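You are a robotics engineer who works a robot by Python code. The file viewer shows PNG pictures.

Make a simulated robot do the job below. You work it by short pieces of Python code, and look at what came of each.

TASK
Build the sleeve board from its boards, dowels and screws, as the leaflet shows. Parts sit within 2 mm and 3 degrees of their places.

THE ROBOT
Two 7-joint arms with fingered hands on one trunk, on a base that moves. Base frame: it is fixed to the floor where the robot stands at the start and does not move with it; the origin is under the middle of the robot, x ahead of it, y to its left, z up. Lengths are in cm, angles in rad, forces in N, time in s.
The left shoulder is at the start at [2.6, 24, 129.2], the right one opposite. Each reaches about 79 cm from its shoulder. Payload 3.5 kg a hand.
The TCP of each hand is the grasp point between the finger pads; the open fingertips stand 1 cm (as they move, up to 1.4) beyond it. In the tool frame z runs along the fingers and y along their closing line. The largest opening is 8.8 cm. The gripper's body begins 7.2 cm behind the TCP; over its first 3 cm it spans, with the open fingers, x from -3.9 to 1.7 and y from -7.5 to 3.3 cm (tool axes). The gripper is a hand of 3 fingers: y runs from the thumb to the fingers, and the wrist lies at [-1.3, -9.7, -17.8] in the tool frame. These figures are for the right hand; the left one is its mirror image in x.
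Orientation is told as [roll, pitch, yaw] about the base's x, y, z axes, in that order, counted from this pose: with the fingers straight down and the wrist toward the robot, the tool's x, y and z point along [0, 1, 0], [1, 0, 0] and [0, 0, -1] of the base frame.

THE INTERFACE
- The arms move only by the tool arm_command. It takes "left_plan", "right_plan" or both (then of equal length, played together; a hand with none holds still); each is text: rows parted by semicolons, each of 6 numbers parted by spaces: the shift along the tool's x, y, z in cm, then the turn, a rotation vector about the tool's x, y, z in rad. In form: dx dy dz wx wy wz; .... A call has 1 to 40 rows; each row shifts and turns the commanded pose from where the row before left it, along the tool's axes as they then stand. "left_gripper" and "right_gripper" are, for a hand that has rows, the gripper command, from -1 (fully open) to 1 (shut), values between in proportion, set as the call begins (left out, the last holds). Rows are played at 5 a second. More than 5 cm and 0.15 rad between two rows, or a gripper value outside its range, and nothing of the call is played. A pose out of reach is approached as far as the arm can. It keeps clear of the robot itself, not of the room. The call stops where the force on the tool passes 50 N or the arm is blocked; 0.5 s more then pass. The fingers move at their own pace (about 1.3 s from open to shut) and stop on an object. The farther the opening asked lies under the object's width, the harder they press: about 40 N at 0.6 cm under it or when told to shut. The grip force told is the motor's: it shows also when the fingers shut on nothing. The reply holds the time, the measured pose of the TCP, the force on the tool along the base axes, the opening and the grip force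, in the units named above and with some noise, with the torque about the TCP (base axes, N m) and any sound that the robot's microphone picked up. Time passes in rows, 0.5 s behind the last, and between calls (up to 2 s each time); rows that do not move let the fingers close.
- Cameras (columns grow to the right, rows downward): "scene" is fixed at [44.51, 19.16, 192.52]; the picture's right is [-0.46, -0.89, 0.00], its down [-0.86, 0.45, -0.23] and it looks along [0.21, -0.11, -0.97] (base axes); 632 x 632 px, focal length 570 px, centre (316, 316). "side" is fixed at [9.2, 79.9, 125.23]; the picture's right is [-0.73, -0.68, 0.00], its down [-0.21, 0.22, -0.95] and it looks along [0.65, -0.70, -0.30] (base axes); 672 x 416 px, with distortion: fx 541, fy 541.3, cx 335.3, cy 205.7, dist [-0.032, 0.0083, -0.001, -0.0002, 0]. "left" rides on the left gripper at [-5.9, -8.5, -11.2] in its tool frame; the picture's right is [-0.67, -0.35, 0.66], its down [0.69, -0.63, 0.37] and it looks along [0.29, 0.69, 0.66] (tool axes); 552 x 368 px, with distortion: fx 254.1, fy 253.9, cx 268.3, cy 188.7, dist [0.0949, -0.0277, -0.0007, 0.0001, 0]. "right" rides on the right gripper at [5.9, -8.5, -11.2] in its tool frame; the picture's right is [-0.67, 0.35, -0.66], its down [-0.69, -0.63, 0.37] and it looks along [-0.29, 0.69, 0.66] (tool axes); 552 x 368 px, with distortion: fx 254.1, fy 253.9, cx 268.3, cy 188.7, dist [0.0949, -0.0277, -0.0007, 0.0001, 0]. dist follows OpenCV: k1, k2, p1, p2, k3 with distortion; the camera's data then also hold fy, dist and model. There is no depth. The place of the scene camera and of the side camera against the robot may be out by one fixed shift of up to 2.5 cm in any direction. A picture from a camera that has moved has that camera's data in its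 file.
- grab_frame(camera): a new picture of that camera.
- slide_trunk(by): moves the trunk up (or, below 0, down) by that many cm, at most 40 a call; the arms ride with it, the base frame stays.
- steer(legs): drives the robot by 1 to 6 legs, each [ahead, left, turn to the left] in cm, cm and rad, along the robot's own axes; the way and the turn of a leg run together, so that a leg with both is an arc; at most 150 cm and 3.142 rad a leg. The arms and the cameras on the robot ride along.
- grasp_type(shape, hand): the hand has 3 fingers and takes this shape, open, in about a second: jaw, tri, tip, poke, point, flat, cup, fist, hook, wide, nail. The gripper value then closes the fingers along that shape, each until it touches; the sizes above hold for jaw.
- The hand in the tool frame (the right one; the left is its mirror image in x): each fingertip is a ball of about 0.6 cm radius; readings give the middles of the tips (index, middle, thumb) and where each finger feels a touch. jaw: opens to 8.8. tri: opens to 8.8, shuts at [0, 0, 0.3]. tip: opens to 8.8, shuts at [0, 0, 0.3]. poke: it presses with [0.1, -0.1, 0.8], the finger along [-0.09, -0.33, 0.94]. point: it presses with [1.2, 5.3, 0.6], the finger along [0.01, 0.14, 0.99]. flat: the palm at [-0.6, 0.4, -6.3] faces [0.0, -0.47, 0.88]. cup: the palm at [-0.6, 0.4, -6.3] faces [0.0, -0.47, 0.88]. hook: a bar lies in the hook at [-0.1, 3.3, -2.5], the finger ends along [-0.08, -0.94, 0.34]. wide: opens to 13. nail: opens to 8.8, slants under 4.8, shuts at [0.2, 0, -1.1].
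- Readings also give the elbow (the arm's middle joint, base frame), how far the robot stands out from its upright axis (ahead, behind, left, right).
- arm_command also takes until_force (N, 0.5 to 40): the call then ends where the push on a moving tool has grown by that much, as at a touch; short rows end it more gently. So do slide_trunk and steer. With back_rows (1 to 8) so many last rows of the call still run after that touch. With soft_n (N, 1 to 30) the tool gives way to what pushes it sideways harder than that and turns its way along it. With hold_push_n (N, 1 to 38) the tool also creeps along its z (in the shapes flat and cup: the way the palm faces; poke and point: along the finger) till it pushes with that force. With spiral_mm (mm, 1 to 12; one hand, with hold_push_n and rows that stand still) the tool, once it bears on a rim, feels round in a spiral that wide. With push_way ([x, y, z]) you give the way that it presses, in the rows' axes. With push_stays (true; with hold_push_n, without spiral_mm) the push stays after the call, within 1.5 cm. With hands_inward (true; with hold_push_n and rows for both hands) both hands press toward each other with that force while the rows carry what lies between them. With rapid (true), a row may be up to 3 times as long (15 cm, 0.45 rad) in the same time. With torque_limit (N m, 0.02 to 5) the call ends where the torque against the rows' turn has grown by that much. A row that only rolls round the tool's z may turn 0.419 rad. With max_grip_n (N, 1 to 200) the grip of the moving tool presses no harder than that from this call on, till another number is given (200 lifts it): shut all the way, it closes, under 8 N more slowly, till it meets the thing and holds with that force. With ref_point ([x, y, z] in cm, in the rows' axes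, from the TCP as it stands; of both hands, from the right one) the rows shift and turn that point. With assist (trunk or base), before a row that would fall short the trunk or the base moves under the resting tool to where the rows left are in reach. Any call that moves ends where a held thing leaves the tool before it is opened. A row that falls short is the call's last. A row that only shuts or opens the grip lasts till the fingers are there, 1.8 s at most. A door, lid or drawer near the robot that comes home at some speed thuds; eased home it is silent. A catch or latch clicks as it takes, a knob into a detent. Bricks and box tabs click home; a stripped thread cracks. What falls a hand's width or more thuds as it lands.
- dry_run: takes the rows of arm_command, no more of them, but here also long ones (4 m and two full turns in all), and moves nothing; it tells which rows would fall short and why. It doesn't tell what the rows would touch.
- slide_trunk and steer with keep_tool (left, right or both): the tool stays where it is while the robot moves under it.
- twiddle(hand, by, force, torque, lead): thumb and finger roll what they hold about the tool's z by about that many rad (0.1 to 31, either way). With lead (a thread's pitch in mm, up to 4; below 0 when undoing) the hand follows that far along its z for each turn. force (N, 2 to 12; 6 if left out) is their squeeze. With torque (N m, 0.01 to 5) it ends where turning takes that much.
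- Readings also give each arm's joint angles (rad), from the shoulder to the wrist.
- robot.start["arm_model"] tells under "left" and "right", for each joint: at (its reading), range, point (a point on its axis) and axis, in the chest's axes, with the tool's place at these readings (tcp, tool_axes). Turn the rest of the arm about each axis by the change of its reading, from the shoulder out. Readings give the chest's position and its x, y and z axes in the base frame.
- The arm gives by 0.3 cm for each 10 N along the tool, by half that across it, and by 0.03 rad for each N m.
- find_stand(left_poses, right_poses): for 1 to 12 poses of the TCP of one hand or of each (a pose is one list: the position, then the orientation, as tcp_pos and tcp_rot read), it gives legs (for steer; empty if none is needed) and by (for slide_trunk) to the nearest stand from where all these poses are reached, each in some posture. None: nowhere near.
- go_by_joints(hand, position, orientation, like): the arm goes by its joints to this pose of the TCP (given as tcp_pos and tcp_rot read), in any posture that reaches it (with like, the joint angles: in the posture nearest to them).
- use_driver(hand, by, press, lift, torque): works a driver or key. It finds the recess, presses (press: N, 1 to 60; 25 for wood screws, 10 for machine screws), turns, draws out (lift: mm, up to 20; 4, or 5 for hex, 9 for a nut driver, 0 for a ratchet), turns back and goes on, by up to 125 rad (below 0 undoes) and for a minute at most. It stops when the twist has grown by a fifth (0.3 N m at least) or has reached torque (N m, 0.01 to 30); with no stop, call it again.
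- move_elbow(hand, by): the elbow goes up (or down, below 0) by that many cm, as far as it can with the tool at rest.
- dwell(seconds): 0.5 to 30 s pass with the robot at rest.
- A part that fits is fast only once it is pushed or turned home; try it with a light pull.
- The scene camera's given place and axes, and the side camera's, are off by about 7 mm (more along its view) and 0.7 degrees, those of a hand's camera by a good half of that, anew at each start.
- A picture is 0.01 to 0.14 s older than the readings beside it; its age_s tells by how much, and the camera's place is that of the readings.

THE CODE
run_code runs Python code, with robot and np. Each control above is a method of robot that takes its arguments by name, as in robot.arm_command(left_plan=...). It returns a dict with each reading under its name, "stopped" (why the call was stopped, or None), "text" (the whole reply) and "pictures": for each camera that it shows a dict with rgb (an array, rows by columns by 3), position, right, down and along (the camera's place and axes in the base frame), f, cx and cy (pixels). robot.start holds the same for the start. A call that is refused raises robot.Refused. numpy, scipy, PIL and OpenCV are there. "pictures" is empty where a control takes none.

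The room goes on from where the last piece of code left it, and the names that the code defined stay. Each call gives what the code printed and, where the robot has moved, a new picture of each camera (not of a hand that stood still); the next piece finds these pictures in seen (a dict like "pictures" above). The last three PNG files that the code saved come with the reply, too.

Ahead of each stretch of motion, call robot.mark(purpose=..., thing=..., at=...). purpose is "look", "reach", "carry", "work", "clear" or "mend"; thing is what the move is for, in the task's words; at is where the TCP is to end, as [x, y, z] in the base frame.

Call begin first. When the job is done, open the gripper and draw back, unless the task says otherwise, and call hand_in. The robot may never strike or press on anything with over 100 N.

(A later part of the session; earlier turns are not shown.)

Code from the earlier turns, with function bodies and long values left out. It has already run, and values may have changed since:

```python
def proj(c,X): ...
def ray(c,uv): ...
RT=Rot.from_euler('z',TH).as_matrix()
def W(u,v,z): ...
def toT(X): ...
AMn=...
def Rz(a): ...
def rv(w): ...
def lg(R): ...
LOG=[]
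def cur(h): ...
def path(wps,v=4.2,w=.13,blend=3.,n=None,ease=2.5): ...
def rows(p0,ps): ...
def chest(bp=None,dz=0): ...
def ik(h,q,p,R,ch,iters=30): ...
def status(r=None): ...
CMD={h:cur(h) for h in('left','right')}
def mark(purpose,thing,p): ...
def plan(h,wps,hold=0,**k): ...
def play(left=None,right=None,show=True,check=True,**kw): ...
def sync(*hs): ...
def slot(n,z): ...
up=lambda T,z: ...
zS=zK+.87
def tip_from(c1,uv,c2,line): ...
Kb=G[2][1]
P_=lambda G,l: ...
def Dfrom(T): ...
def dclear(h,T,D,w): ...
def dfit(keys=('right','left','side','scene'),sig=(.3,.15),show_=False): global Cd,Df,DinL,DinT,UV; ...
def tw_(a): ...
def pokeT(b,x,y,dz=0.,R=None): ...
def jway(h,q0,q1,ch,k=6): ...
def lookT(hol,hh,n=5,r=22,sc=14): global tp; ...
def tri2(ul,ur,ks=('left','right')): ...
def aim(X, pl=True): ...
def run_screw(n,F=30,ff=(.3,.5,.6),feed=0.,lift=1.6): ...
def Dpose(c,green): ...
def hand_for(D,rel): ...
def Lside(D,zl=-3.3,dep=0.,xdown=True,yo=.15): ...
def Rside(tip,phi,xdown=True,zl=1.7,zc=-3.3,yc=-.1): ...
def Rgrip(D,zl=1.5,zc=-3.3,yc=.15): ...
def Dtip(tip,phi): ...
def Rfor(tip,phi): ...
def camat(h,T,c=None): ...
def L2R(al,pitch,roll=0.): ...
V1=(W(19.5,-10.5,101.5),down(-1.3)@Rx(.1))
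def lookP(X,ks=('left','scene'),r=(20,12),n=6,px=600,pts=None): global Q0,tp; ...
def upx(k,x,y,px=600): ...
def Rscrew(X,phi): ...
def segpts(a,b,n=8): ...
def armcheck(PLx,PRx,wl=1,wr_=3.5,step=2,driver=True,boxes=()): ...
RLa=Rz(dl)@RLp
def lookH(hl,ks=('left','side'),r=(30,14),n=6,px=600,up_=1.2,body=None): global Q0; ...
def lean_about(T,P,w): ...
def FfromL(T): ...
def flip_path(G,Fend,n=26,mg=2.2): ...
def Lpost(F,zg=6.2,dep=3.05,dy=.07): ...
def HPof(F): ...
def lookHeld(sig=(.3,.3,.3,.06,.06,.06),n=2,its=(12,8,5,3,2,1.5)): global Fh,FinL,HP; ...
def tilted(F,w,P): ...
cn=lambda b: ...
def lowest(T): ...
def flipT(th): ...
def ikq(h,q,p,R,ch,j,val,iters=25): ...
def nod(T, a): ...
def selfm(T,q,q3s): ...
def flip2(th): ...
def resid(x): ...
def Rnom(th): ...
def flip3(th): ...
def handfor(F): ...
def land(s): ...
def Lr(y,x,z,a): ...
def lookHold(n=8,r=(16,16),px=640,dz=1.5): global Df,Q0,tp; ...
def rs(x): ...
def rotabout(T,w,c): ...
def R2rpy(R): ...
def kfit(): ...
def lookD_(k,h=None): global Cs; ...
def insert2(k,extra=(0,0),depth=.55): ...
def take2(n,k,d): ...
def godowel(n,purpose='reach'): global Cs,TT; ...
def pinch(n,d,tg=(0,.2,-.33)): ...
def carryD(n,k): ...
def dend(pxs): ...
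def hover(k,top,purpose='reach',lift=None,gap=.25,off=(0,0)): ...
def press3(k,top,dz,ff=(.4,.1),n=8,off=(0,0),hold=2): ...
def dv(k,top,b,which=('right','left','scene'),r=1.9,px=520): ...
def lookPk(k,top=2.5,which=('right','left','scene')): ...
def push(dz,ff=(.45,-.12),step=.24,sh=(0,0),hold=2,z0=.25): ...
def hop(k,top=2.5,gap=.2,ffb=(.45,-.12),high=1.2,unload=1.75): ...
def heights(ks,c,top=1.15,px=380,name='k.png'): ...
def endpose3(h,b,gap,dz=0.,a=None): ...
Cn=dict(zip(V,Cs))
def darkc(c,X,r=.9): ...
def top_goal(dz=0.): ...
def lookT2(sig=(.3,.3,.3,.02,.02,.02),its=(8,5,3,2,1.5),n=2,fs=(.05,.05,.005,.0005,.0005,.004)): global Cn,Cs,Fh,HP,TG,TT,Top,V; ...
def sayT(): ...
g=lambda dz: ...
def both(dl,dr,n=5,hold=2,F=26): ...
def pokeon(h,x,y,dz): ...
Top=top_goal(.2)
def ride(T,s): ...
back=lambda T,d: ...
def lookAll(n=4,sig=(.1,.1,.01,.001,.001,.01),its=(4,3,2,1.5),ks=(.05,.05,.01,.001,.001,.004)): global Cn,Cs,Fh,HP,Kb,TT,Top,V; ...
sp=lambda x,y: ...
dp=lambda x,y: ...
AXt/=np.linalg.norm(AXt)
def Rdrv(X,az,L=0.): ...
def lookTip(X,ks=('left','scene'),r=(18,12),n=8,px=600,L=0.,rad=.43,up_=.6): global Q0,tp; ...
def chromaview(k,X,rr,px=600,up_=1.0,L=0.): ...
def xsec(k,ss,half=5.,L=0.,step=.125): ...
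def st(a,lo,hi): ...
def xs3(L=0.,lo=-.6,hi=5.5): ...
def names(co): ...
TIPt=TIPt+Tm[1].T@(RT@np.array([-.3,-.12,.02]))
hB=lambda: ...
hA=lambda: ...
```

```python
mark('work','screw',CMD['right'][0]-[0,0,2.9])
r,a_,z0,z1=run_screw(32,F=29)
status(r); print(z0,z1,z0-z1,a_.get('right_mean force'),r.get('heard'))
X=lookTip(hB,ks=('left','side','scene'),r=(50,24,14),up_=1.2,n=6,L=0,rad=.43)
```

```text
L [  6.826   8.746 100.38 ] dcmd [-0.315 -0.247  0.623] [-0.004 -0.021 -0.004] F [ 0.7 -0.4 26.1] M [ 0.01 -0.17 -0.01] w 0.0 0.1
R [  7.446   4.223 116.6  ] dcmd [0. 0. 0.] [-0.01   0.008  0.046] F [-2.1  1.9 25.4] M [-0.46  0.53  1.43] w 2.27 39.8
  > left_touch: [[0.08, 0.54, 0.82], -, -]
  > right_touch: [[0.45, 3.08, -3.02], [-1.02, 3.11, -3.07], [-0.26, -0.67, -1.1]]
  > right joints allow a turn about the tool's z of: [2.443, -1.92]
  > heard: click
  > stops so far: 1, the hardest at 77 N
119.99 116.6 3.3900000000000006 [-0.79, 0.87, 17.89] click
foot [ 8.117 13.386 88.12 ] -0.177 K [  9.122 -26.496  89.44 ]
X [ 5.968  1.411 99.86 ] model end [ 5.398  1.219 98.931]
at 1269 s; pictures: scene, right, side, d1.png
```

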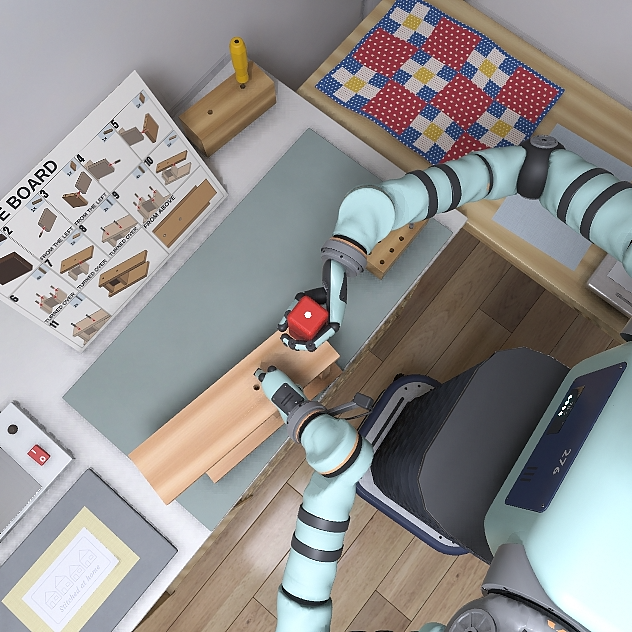

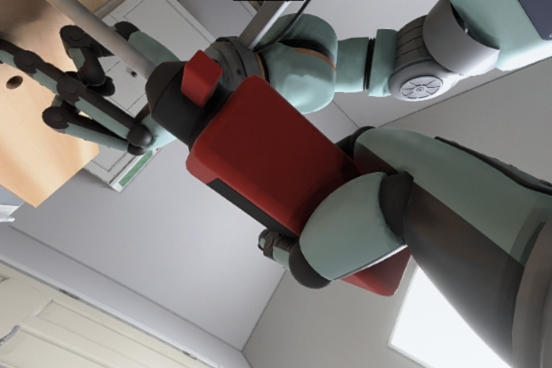

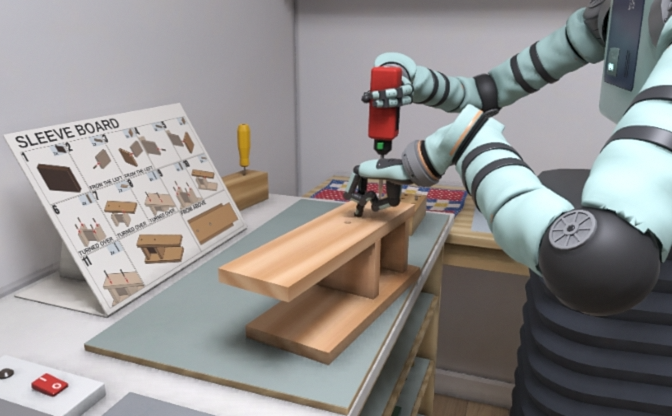

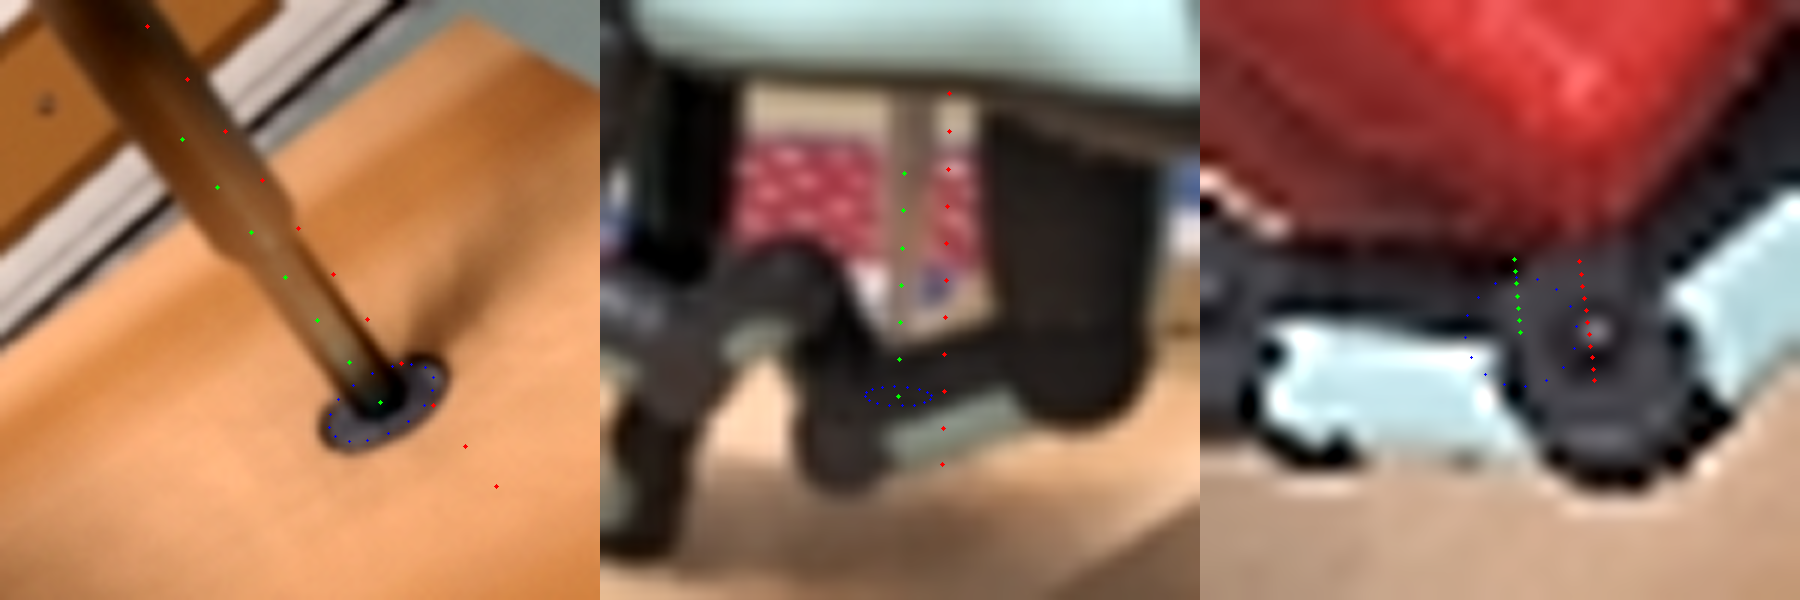

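```python
Ta=up(CMD['right'],3.8)
mark('clear','screw',Ta[0]-[0,0,.9])
r=play(right=plan('right',[Ta],v=.8,hold=1))
Rk=CMD['right'][1]; sync('right'); CMD['right']=(CMD['right'][0],Rk)
X=lookTip(hB,ks=('left','side'),r=(90,60),up_=4.5,n=8,L=0,rad=.43)
Df=Dfrom(cur('right')); Df['R']=Df['R']@Rz(.3)
dfit(('right','side','scene'),sig=(.5,.2),show_=True)
```

```text
L [  6.883   8.777 100.37 ] dcmd [-0.259 -0.217  0.613] [-0.005 -0.016 -0.007] F [-2.4 -0.6 26. ] M [ 0.03 -0.21  0.03] w 0.0 0.1
R [  7.794   4.249 119.33 ] dcmd [ 0.348  0.026 -1.07 ] [-0.004 -0.002  0.   ] F [ 1.1  0.7 -3.4] M [ 0.11 -0.06 -0.01] w 2.16 39.5
  > left_touch: [[0.09, 0.47, 0.84], -, -]
  > right_touch: [[0.72, 2.75, -2.59], [-1.0, 2.96, -2.98], [0.09, -0.87, -1.11]]
  > right joints allow a turn about the tool's z of: [2.443, -2.094]
  > stops so far: 1, the hardest at 77 N
foot [ 8.092 13.427 88.122] -0.179 K [  9.121 -26.491  89.441]
X [ 5.917  1.44  99.845] model end [  5.788   1.447 101.623]
   right tips on driver [[3.95, -0.56, 0.64], [3.63, -1.0, 2.02], [2.74, -2.3, 0.89]] in tool [[0.49, 1.38, 0.07], [-0.92, 0.96, -0.11], [0.08, -0.69, -0.27]]
   driver [  5.998   1.05  118.433] yaw 1.536 axis [-0.013  0.03   0.999]
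at 1271 s; pictures: scene, right, side, d1.png, e1.png
```

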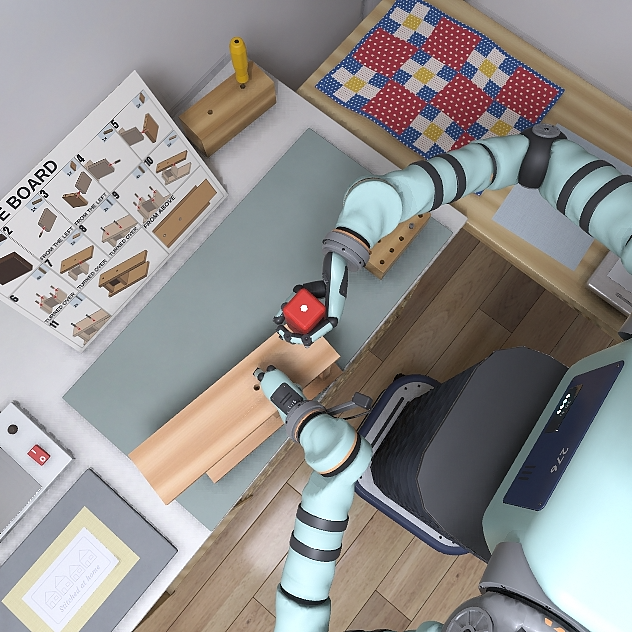

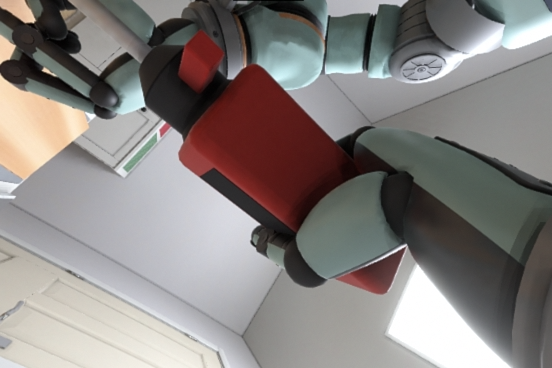

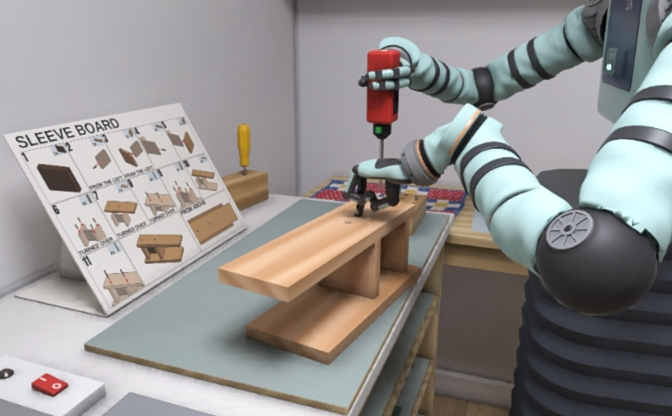

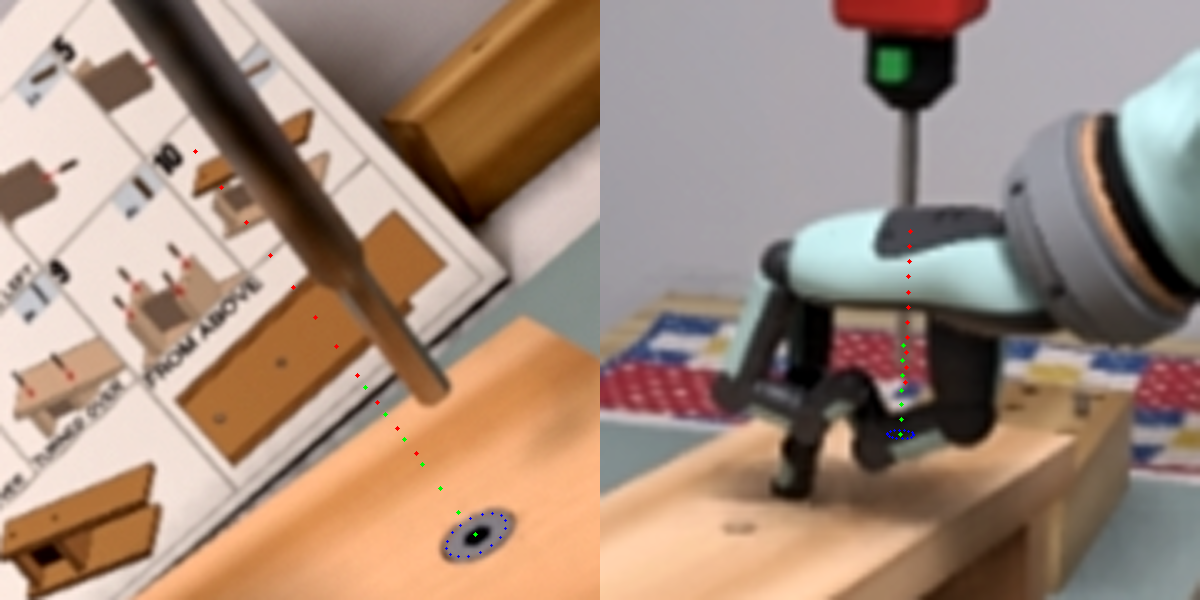

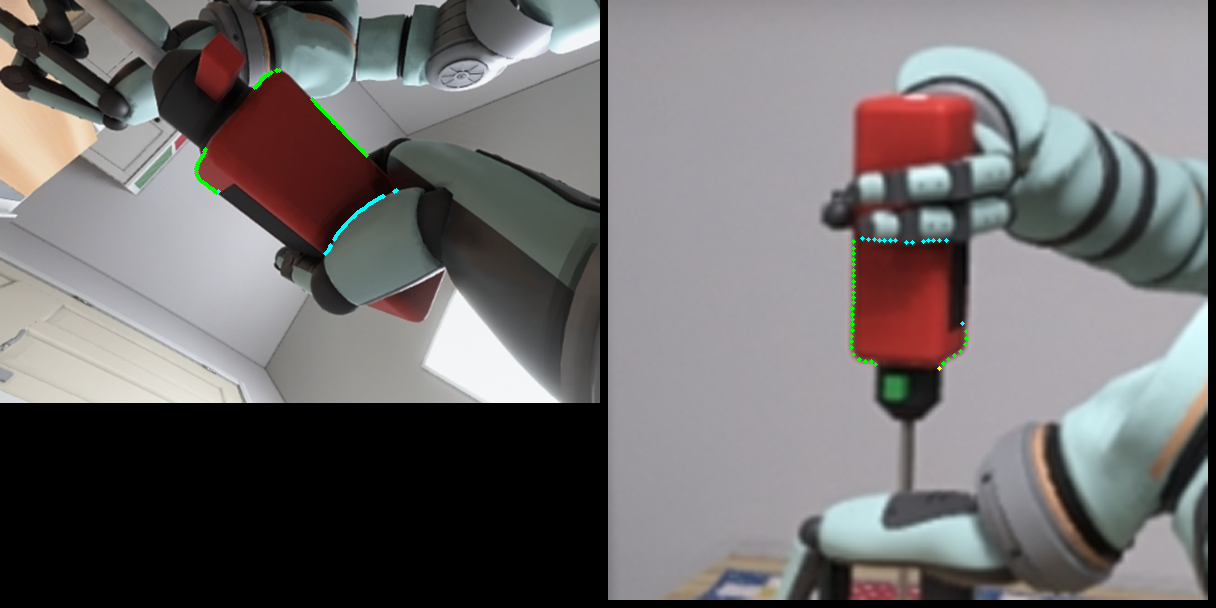

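```python
tipw=tip_from(Cn['left'],upx('left',433,393),Cn['side'],[upx('side',906.5,120),upx('side',900,370)])
nl=np.cross(ray(Cn['left'],upx('left',433,393))[0],ray(Cn['left'],upx('left',149,0))[0]); 
ns=np.cross(ray(Cn['side'],upx('side',906.5,120))[0],ray(Cn['side'],upx('side',900,370))[0])
axw=np.cross(nl,ns); axw/=np.linalg.norm(axw)*np.sign(axw[2])
print(toT(tipw),axw@RT,'dfit tip',toT(P_(Df,(0,0,-16.6))),'line through tip & centre',((Df['t']-tipw)/np.linalg.norm(Df['t']-tipw))@RT,np.linalg.norm(Df['t']-tipw))
Tm=cur('right'); TIPold,AXold=TIPt.copy(),AXt.copy()
TIPt=Tm[1].T@(tipw-Tm[0]); a2=(Df['t']-tipw)/np.linalg.norm(Df['t']-tipw); AXt=Tm[1].T@a2
print(TIPt,AXt,TIPold,AXold)
xs3(lo=-.6,hi=9.5)
```

```text
[  6.189   0.732 101.974] [-0.006  0.028  1.   ] dfit tip [  6.221   0.557 101.842] line through tip & centre [-0.012  0.019  1.   ] 16.462970256218806
[17.573 -1.276 -2.395] [-0.994  0.078 -0.072] [17.926 -0.606 -1.925] [-0.995  0.062 -0.081]
at 1271 s; pictures: d2.png
```

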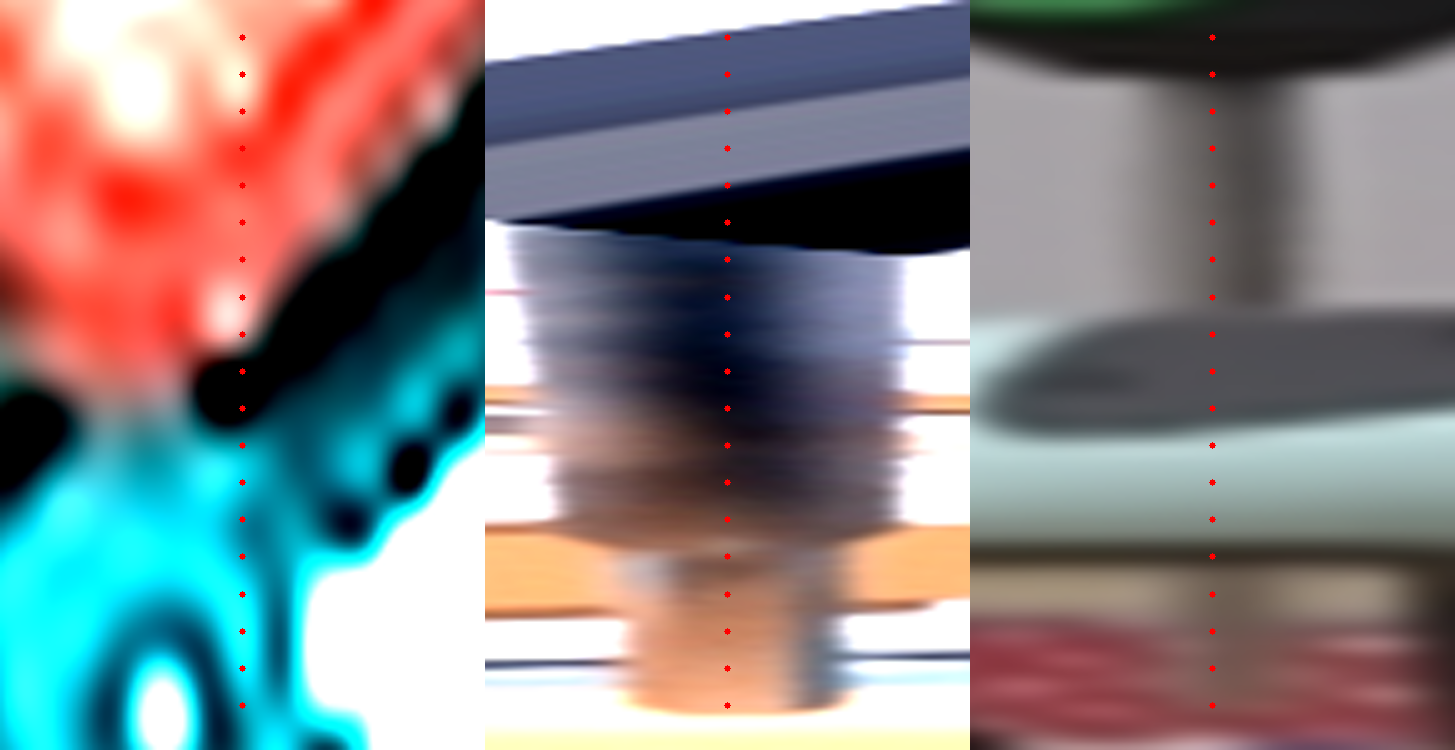

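```python
Xs3=slot('s3',zS+.06); print(toT(Xs3),toT(V1[0]))
cL=np.array([-5.9,-8.5,-11.2])
def viewpose(ang,dz=0.,pull=0.):
    s1_=W(9.09,-23.53,92.64); M=Rz(np.radians(ang)); p=Xs3+M@(V1[0]-s1_); R=M@V1[1]; c=p+R@cL; d=Xs3-c; d[2]=0; p=p+d/np.linalg.norm(d)*pull+[0,0,dz]; return p,R
RS3=Rdrv(Xs3+[0,0,.5],31)
for ang in(0,-20,-30,-40,-50):
    Tv=viewpose(ang); c=Tv[0]+Tv[1]@cL
    q,e1,e2,el,wr=ik('left',np.array([1.25,.17,-.92,.92,1.7,-1.34,-.16]),*Tv,chest(),60)
    print(ang,toT(Tv[0]),'cam',toT(c),np.round(q,2),round(e1,2),round(e2,3),toT(el),robot.dry_run(left_plan=rows(cur('left'),path([cur('left'),up(cur('left'),5),up(Tv,5),Tv])))['text'][:200])
print(AMn['left']['rng'])
```

```text
[  6.133 -29.503  92.643] [ 19.5 -10.5 101.5]
0 [ 16.543 -16.473 101.503] cam [  8.895 -10.979 113.496] [ 1.29  0.02 -0.98  0.83  1.66 -1.29 -0.12] 0.0 0.0 [ -4.491  11.9   121.124] left hand would fall short: row 6, 7, 8, 9, 10, 11, 12, 13 (row 6: the arm would meet the other arm; short by 0.7 cm and 0.035 rad; the last pose is in reach with the trunk moved by -10.0 cm; with ass
-20 [ 20.372 -20.819 101.503] cam [ 15.064 -13.041 113.496] [ 1.4  -0.23 -0.72  0.33  1.66 -1.42 -0.67] 5.71 0.063 [ -6.44    4.508 123.331] left hand would fall short: row 7, 8, 9, 10, 11, 12, 13, 14, 15, 16 (row 7: the arm would meet the other arm; short by 1.9 cm and 0.105 rad; the last pose is in reach with the trunk moved by -20.0 cm;
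-30 [ 21.663 -23.423 101.503] cam [ 17.787 -14.842 113.496] [ 1.39 -0.26 -0.71  0.33  1.64 -1.5  -0.77] 9.53 0.117 [ -6.846   3.937 122.991] left hand would fall short: row 7, 8, 9, 10, 11, 12, 13, 14, 15, 16, 17 (row 7: the arm would meet the other arm; short by 1.9 cm and 0.105 rad; no clear posture reaches the last pose from here; it do
-40 [ 22.483 -26.213 101.503] cam [ 20.155 -17.088 113.496] [ 1.38 -0.28 -0.7   0.33  1.62 -1.56 -0.86] 12.83 0.172 [ -7.248   3.32  122.816] left hand would fall short: row 7, 8, 9, 10, 11, 12, 13, 14, 15, 16, 17, 18 (row 7: the arm would meet the other arm; short by 1.8 cm and 0.105 rad; no clear posture reaches the last pose from here; i
-50 [ 22.806 -29.102 101.503] cam [ 22.098 -19.712 113.496] [ 1.38 -0.31 -0.7   0.33  1.6  -1.62 -0.93] 15.65 0.229 [ -7.67    2.662 122.724] left hand would fall short: row 7, 8, 9, 10, 11, 12, 13, 14, 15, 16, 17, 18, 19, 20 (row 7: the arm would meet the other arm; short by 0.8 cm and 0.052 rad; no clear posture reaches the last pose from
[[-1.152  2.967]
 [-0.401  2.566]
 [-2.566  2.566]
 [ 0.035  2.513]
 [-2.862  2.862]
 [-2.862  2.862]
 [-3.002  3.002]]
at 1271 s; pictures: scene, side
```

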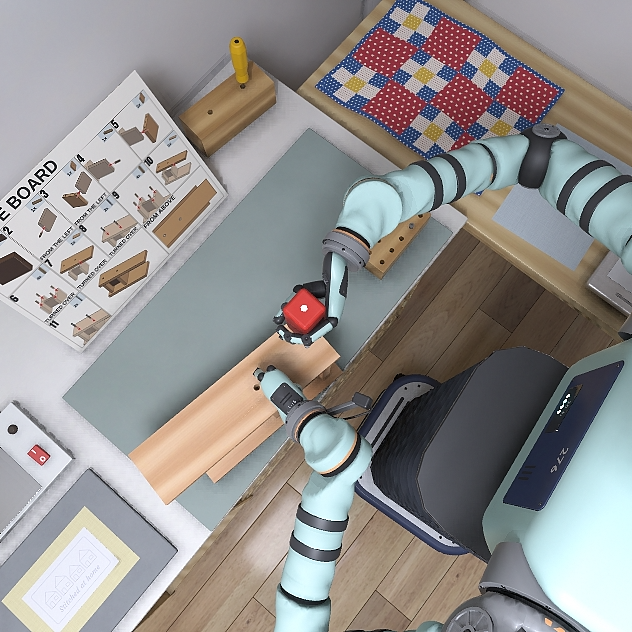

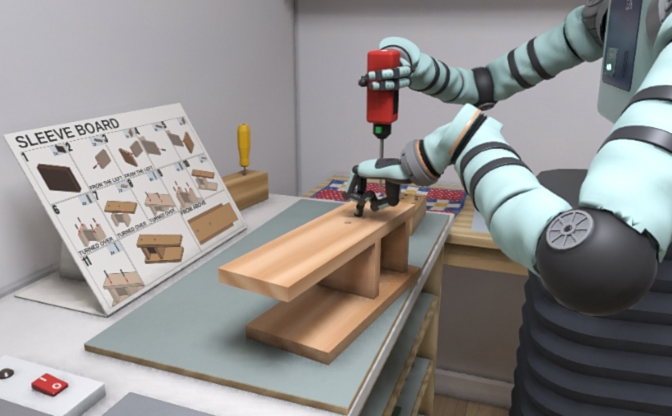

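```python
V3=viewpose(0,dz=1.0); 
RS3=Rdrv(Xs3+[0,0,.7],27)
Rm1=Rdrv(W(6.2,-3,103.5),60); Rm2=Rdrv(Xs3+[0,0,4]+RT@np.array([0,2,0]),29)
PRc=path([CMD['right'],Rm1,Rm2,RS3],n=20,blend=3,v=2.6,w=.1,ease=3.5)
pl,Rl=CMD['left']
Lm1=(pl+[0,0,6]+RT@np.array([1.,0,0]),Rl); Lm2=(W(16,-6,106.5),V3[1]@rv(.25*lg(V3[1].T@RLa)))
PLc=path([CMD['left'],Lm1,Lm2,V3],v=3,w=.12,blend=3,n=21,ease=4)
armcheck(PLc,PRc,boxes=[Top,Kb])
c=dict(Cn['left']); c['t']=V3[0]+V3[1]@cL; c['R']=V3[1]@(cur('left')[1].T@Cn['left']['R']); print(proj(c,np.array([Xs3,Xs3+[0,0,3],Xs3+[0,0,6]])))
```

```text
0 arms 5.9 err 0.00 0.00 [ 0.43  0.72 -0.86  2.23  0.37 -1.51  1.62] [ 0.85  0.65 -0.79  1.83 -1.12  0.73  0.42] [(-1.1, -1.3), (27.8, 19.7)]
2 arms 7.4 err 0.00 0.00 [ 0.46  0.72 -0.82  2.27  0.46 -1.59  1.62] [ 0.81  0.71 -0.74  1.88 -1.1   0.74  0.43] [(1.3, -0.2), (28.9, 18.0)]
4 arms 8.2 err 0.00 0.00 [ 0.58  0.71 -0.78  2.26  0.66 -1.64  1.54] [ 0.72  0.81 -0.67  1.96 -1.07  0.72  0.44] [(4.7, 3.6), (29.0, 14.4)]
6 arms 9.1 err 0.00 0.00 [ 0.7   0.71 -0.82  2.16  0.79 -1.52  1.36] [ 0.6   0.9  -0.6   2.03 -1.05  0.69  0.42] [(4.9, 7.5), (26.4, 10.5)]
8 arms 10.0 err 0.00 0.00 [ 0.83  0.68 -0.87  2.03  0.94 -1.41  1.16] [ 0.47  0.97 -0.51  2.07 -1.02  0.67  0.38] [(5.1, 11.2), (23.9, 6.7)]
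10 arms 11.1 err 0.00 0.00 [ 0.95  0.63 -0.92  1.88  1.11 -1.32  0.92] [ 0.32  1.02 -0.4   2.1  -0.98  0.66  0.32] [(5.6, 15.0), (21.6, 3.3)]
12 arms 12.1 err 0.00 0.00 [ 1.07  0.55 -0.96  1.69  1.3  -1.27  0.66] [ 0.18  1.05 -0.29  2.1  -0.94  0.67  0.25] [(6.7, 18.3), (19.6, 1.8)]
14 arms 12.4 err 0.00 0.00 [ 1.17  0.42 -0.99  1.46  1.48 -1.26  0.38] [ 0.04  1.06 -0.17  2.09 -0.9   0.69  0.18] [(8.1, 21.4), (16.9, 0.7)]
16 arms 11.2 err 0.00 0.00 [ 1.23  0.25 -1.01  1.21  1.58 -1.27  0.17] [-0.07  1.04 -0.09  2.05 -0.88  0.74  0.08] [(10.4, 24.0), (13.1, -1.2)]
18 arms 9.6 err 0.00 0.00 [ 1.29  0.1  -1.    0.96  1.66 -1.29 -0.02] [-0.11  1.   -0.08  2.   -0.89  0.78  0.01] [(13.0, 24.9), (10.8, -1.7)]
20 arms 8.9 err 0.00 0.00 [ 1.31  0.03 -0.99  0.85  1.68 -1.3  -0.1 ] [-0.11  1.   -0.08  2.   -0.89  0.78 -0.  ] [(13.9, 25.0), (10.2, -1.7)]
every row is in reach
[[391.664  80.995]
 [382.17   59.503]
 [370.669  32.975]]
at 1271 s; pictures: scene, side
```

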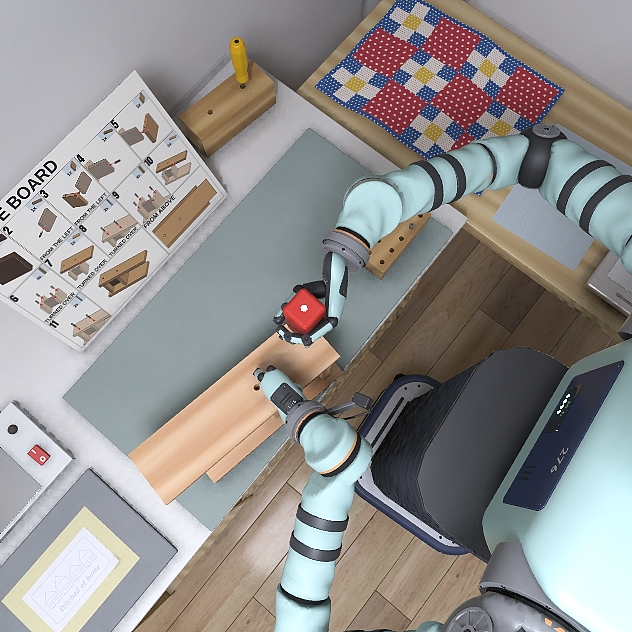

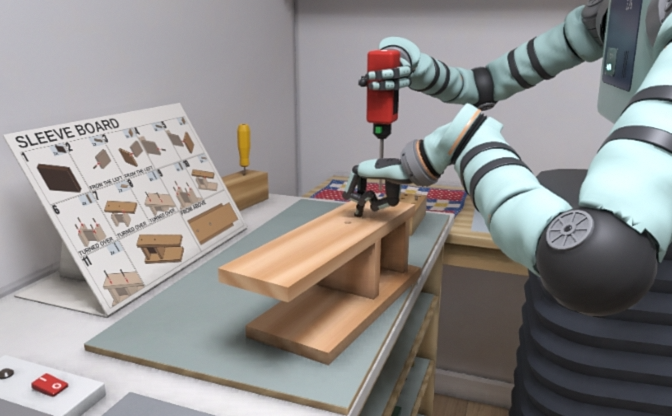

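```python
mark('reach','screw',RS3[0])
r=play(left=PLc+[PLc[-1]],right=PRc)
Rk=CMD['left'][1]; sync('left'); CMD['left']=(CMD['left'][0],Rk)
X=lookTip(lambda:slot('s3',zS+.06),ks=('left','scene','side'),r=(20,12,20),up_=.7,n=12); xs3()
```

```text
L [ 16.392 -16.575 101.88 ] dcmd [-0.151 -0.102 -0.623] [ 0.002 -0.005  0.002] F [-0.3  0.3 -0.2] M [ 0.01 -0.02  0.02] w 0.0 0.0
R [  9.483 -28.122 110.87 ] dcmd [ 0.043 -0.185  0.126] [ 0.002 -0.001  0.003] F [ 0.4 -1.1 -2.5] M [ 0.05 -0.12 -0.01] w 2.14 40.4
  > right_touch: [[0.81, 2.88, -2.85], [-1.01, 3.01, -3.05], [0.29, -0.87, -1.23]]
  > left joints allow a turn about the tool's z of: [0.349, -1.745]
  > right joints allow a turn about the tool's z of: [2.443, -1.745]
  > stops so far: 1, the hardest at 77 N
foot [ 8.104 13.464 88.12 ] -0.178 K [  9.106 -26.51   89.445]
X [  6.115 -29.52   92.643] model end [  6.19  -29.659  93.464]
at 1276 s; pictures: scene, right, left, side, d1.png, d2.png
```

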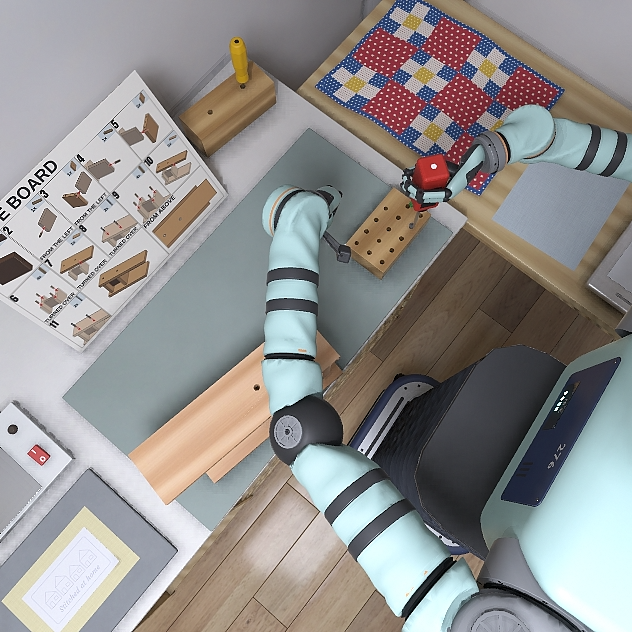

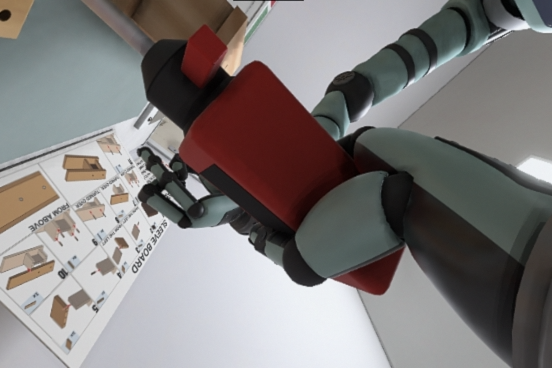

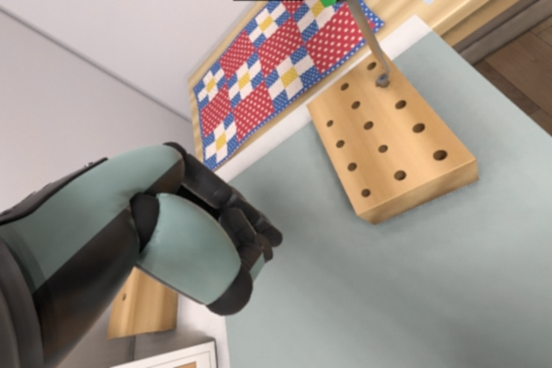

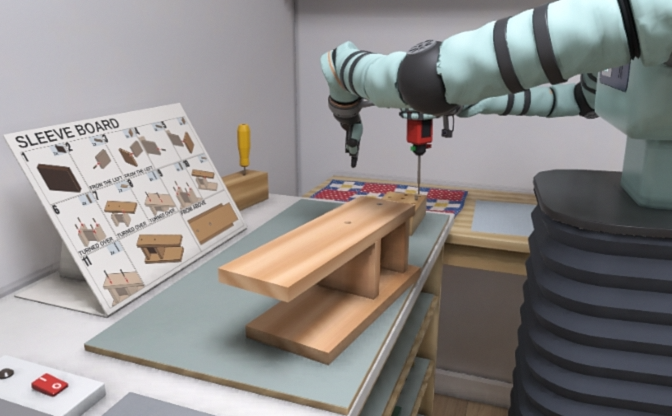

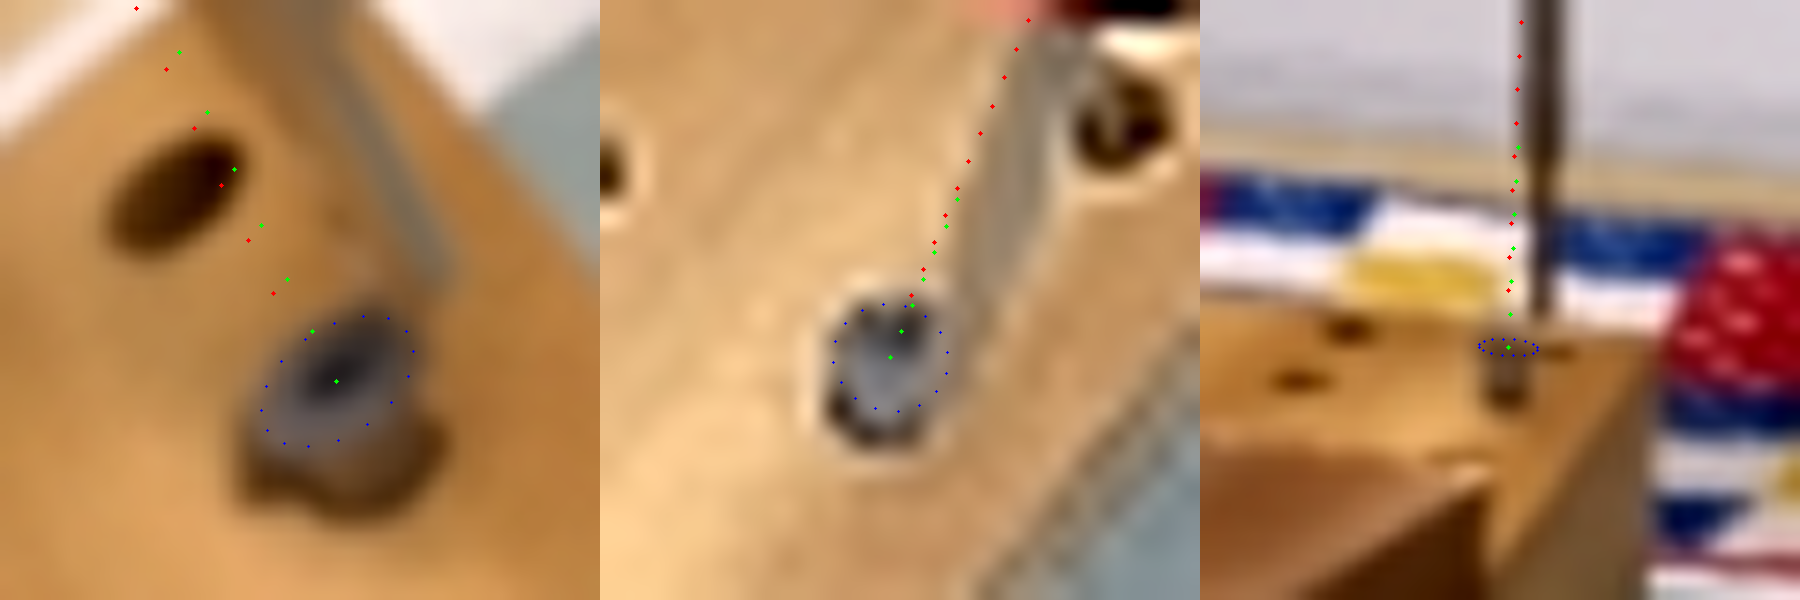

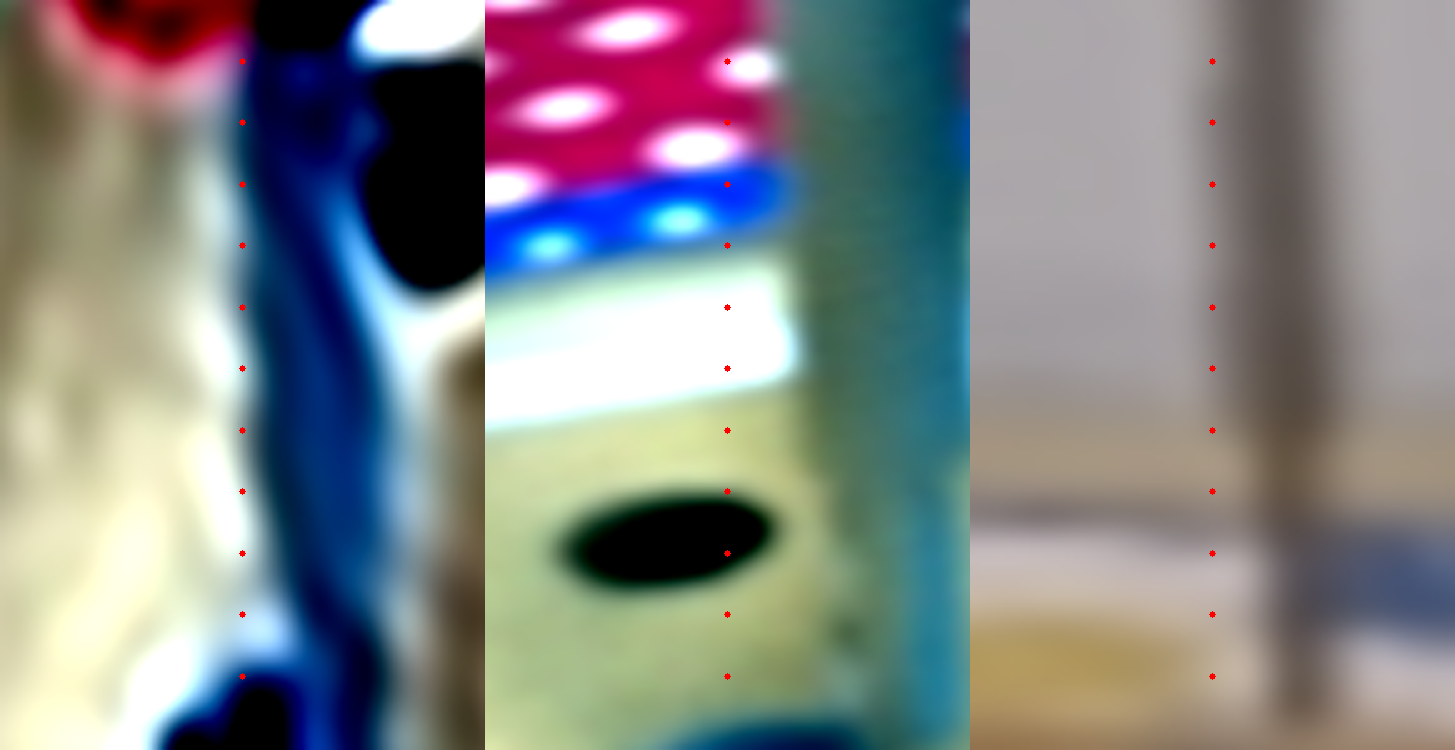

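```python
ul=upx('left',402,283)
ta=tip_from(Cn['left'],ul,Cn['side'],[upx('side',1544,0),upx('side',1541,300)])
tb=tip_from(Cn['left'],ul,Cn['scene'],[upx('scene',1048,60),upx('scene',975,310)])
tc,e=tri2(ul,upx('side',1540,322),ks=('left','side'))
print(toT(ta),toT(tb),toT(tc),e)
Df=Dfrom(cur('right')); dfit(('right','side','scene'),sig=(.5,.2)); print(toT(P_(Df,(0,0,-16.5))))
```

```text
[  5.631 -29.348  93.205] [  5.602 -29.546  92.985] [  5.636 -29.422  93.11 ] 0.03744117603390537
   right tips on driver [[4.44, 0.09, 0.32], [4.27, -0.2, 1.76], [3.35, -1.7, 0.67]] in tool [[0.49, 1.38, 0.07], [-0.92, 0.96, -0.11], [0.29, -0.72, -0.24]]
   driver [  6.254 -30.289 109.877] yaw 0.870 axis [ 0.039 -0.14   0.989]
[  5.611 -27.981  93.552]
at 1276 s; pictures: none, as the robot has not moved
```

```python
Tm=cur('right'); tipw=W(5.62,-29.35,93.18); TIPt=Tm[1].T@(tipw-Tm[0]); AXt=(AXold+np.array([0,0,.025])); AXt/=np.linalg.norm(AXt); print(TIPt,(Tm[1]@AXt)@RT)
X=lookTip(lambda:slot('s3',zS+.06),ks=('left','scene','side'),r=(20,12,20),up_=.7,n=20); xs3(hi=8.5)
```

```text
[17.924 -0.768 -2.74 ] [ 0.021 -0.009  1.   ]
foot [ 8.103 13.466 88.118] -0.178 K [  9.099 -26.517  89.448]
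X [  6.107 -29.525  92.643] model end [  5.62 -29.35  93.18]
at 1276 s; pictures: d1.png, d2.png
```

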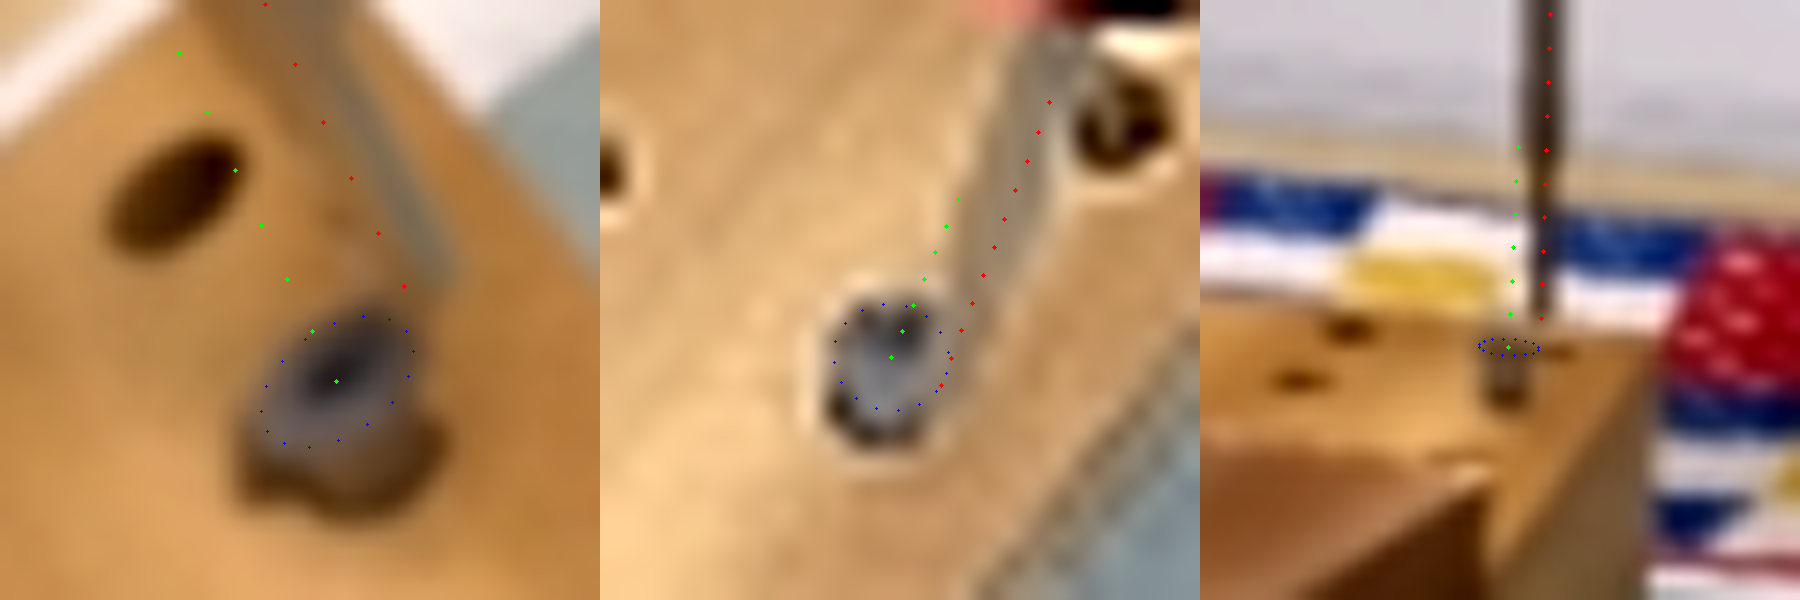

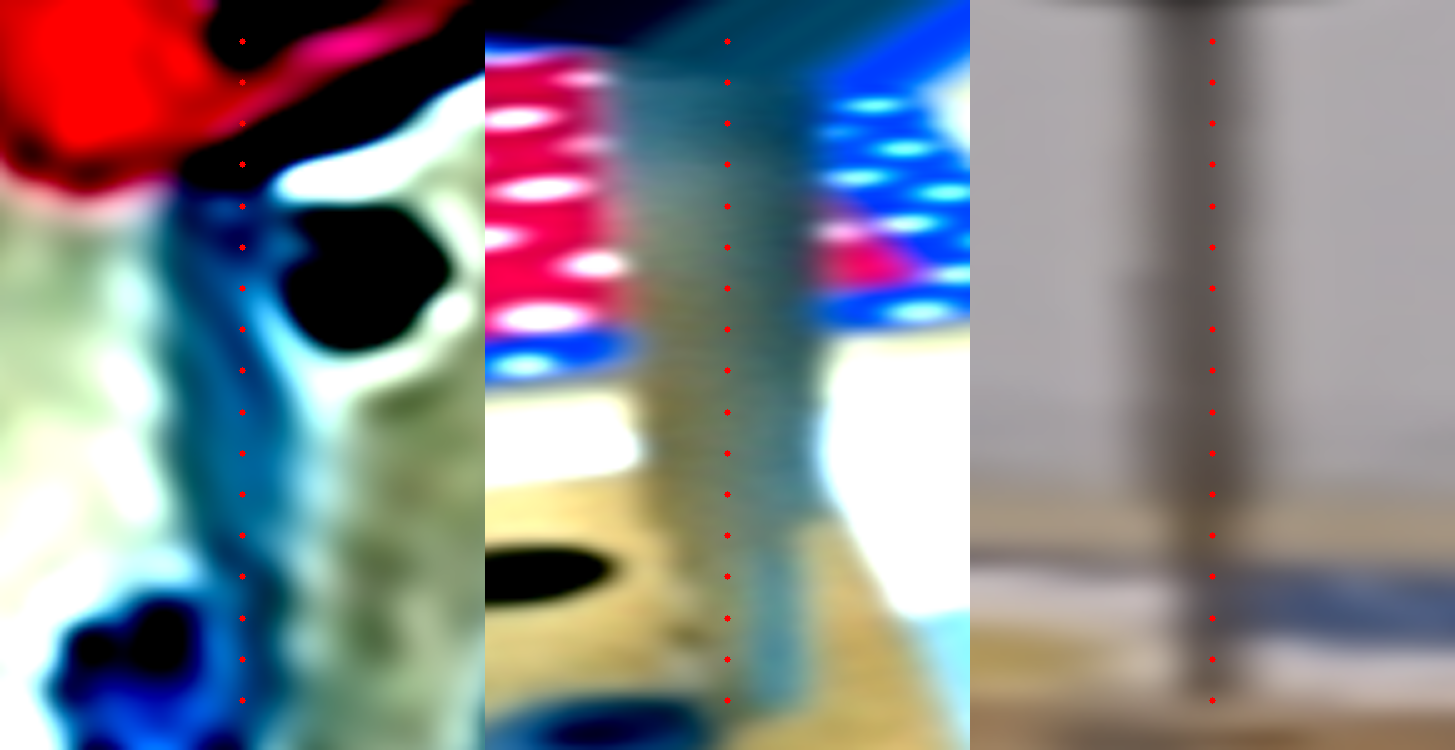

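```python
Tm=cur('right'); tipw=W(5.58,-29.17,93.23); TIPt=Tm[1].T@(tipw-Tm[0]); a2=RT@np.array([.03,-.009,1.]); AXt=Tm[1].T@(a2/np.linalg.norm(a2))
Xs3=slot('s3',zS+.06)
Ta=Rdrv(Xs3+[0,0,.3],27); Ta=(Ta[0]-.5*(Tm[0]-CMD['right'][0]),Ta[1])
print((Ta[0]-CMD['right'][0])@RT,lg(Ta[1]@CMD['right'][1].T)@RT)
r=play(right=plan('right',[Ta],v=.25,w=.01,hold=1))
X=lookTip(lambda:slot('s3',zS+.06),ks=('left','scene','side'),r=(20,12,20),up_=.7,n=16); xs3(hi=8.5)
```

```text
[ 0.019 -0.293 -0.125] [-0.007 -0.031  0.001]
L [ 16.397 -16.588 101.88 ] dcmd [ 0.005 -0.013  0.   ] [ 0.002 -0.004 -0.002] F [-0.3 -0.1 -0.5] M [0.02 0.   0.  ] w 0.0 0.0
R [  9.521 -28.442 110.85 ] dcmd [ 0.061 -0.212  0.231] [0.002 0.003 0.002] F [ 0.2  0.  -3.5] M [ 0.06 -0.12 -0.01] w 2.14 39.7
  > right_touch: [[0.76, 2.96, -2.88], [-1.0, 3.0, -2.94], [0.26, -0.89, -1.24]]
  > right joints allow a turn about the tool's z of: [2.618, -0.873]
  > stops so far: 1, the hardest at 77 N
foot [ 8.103 13.471 88.116] -0.178 K [  9.095 -26.522  89.452]
X [  6.099 -29.526  92.643] model end [  6.093 -29.609  93.119]
at 1278 s; pictures: scene, side, d1.png, d2.png
```

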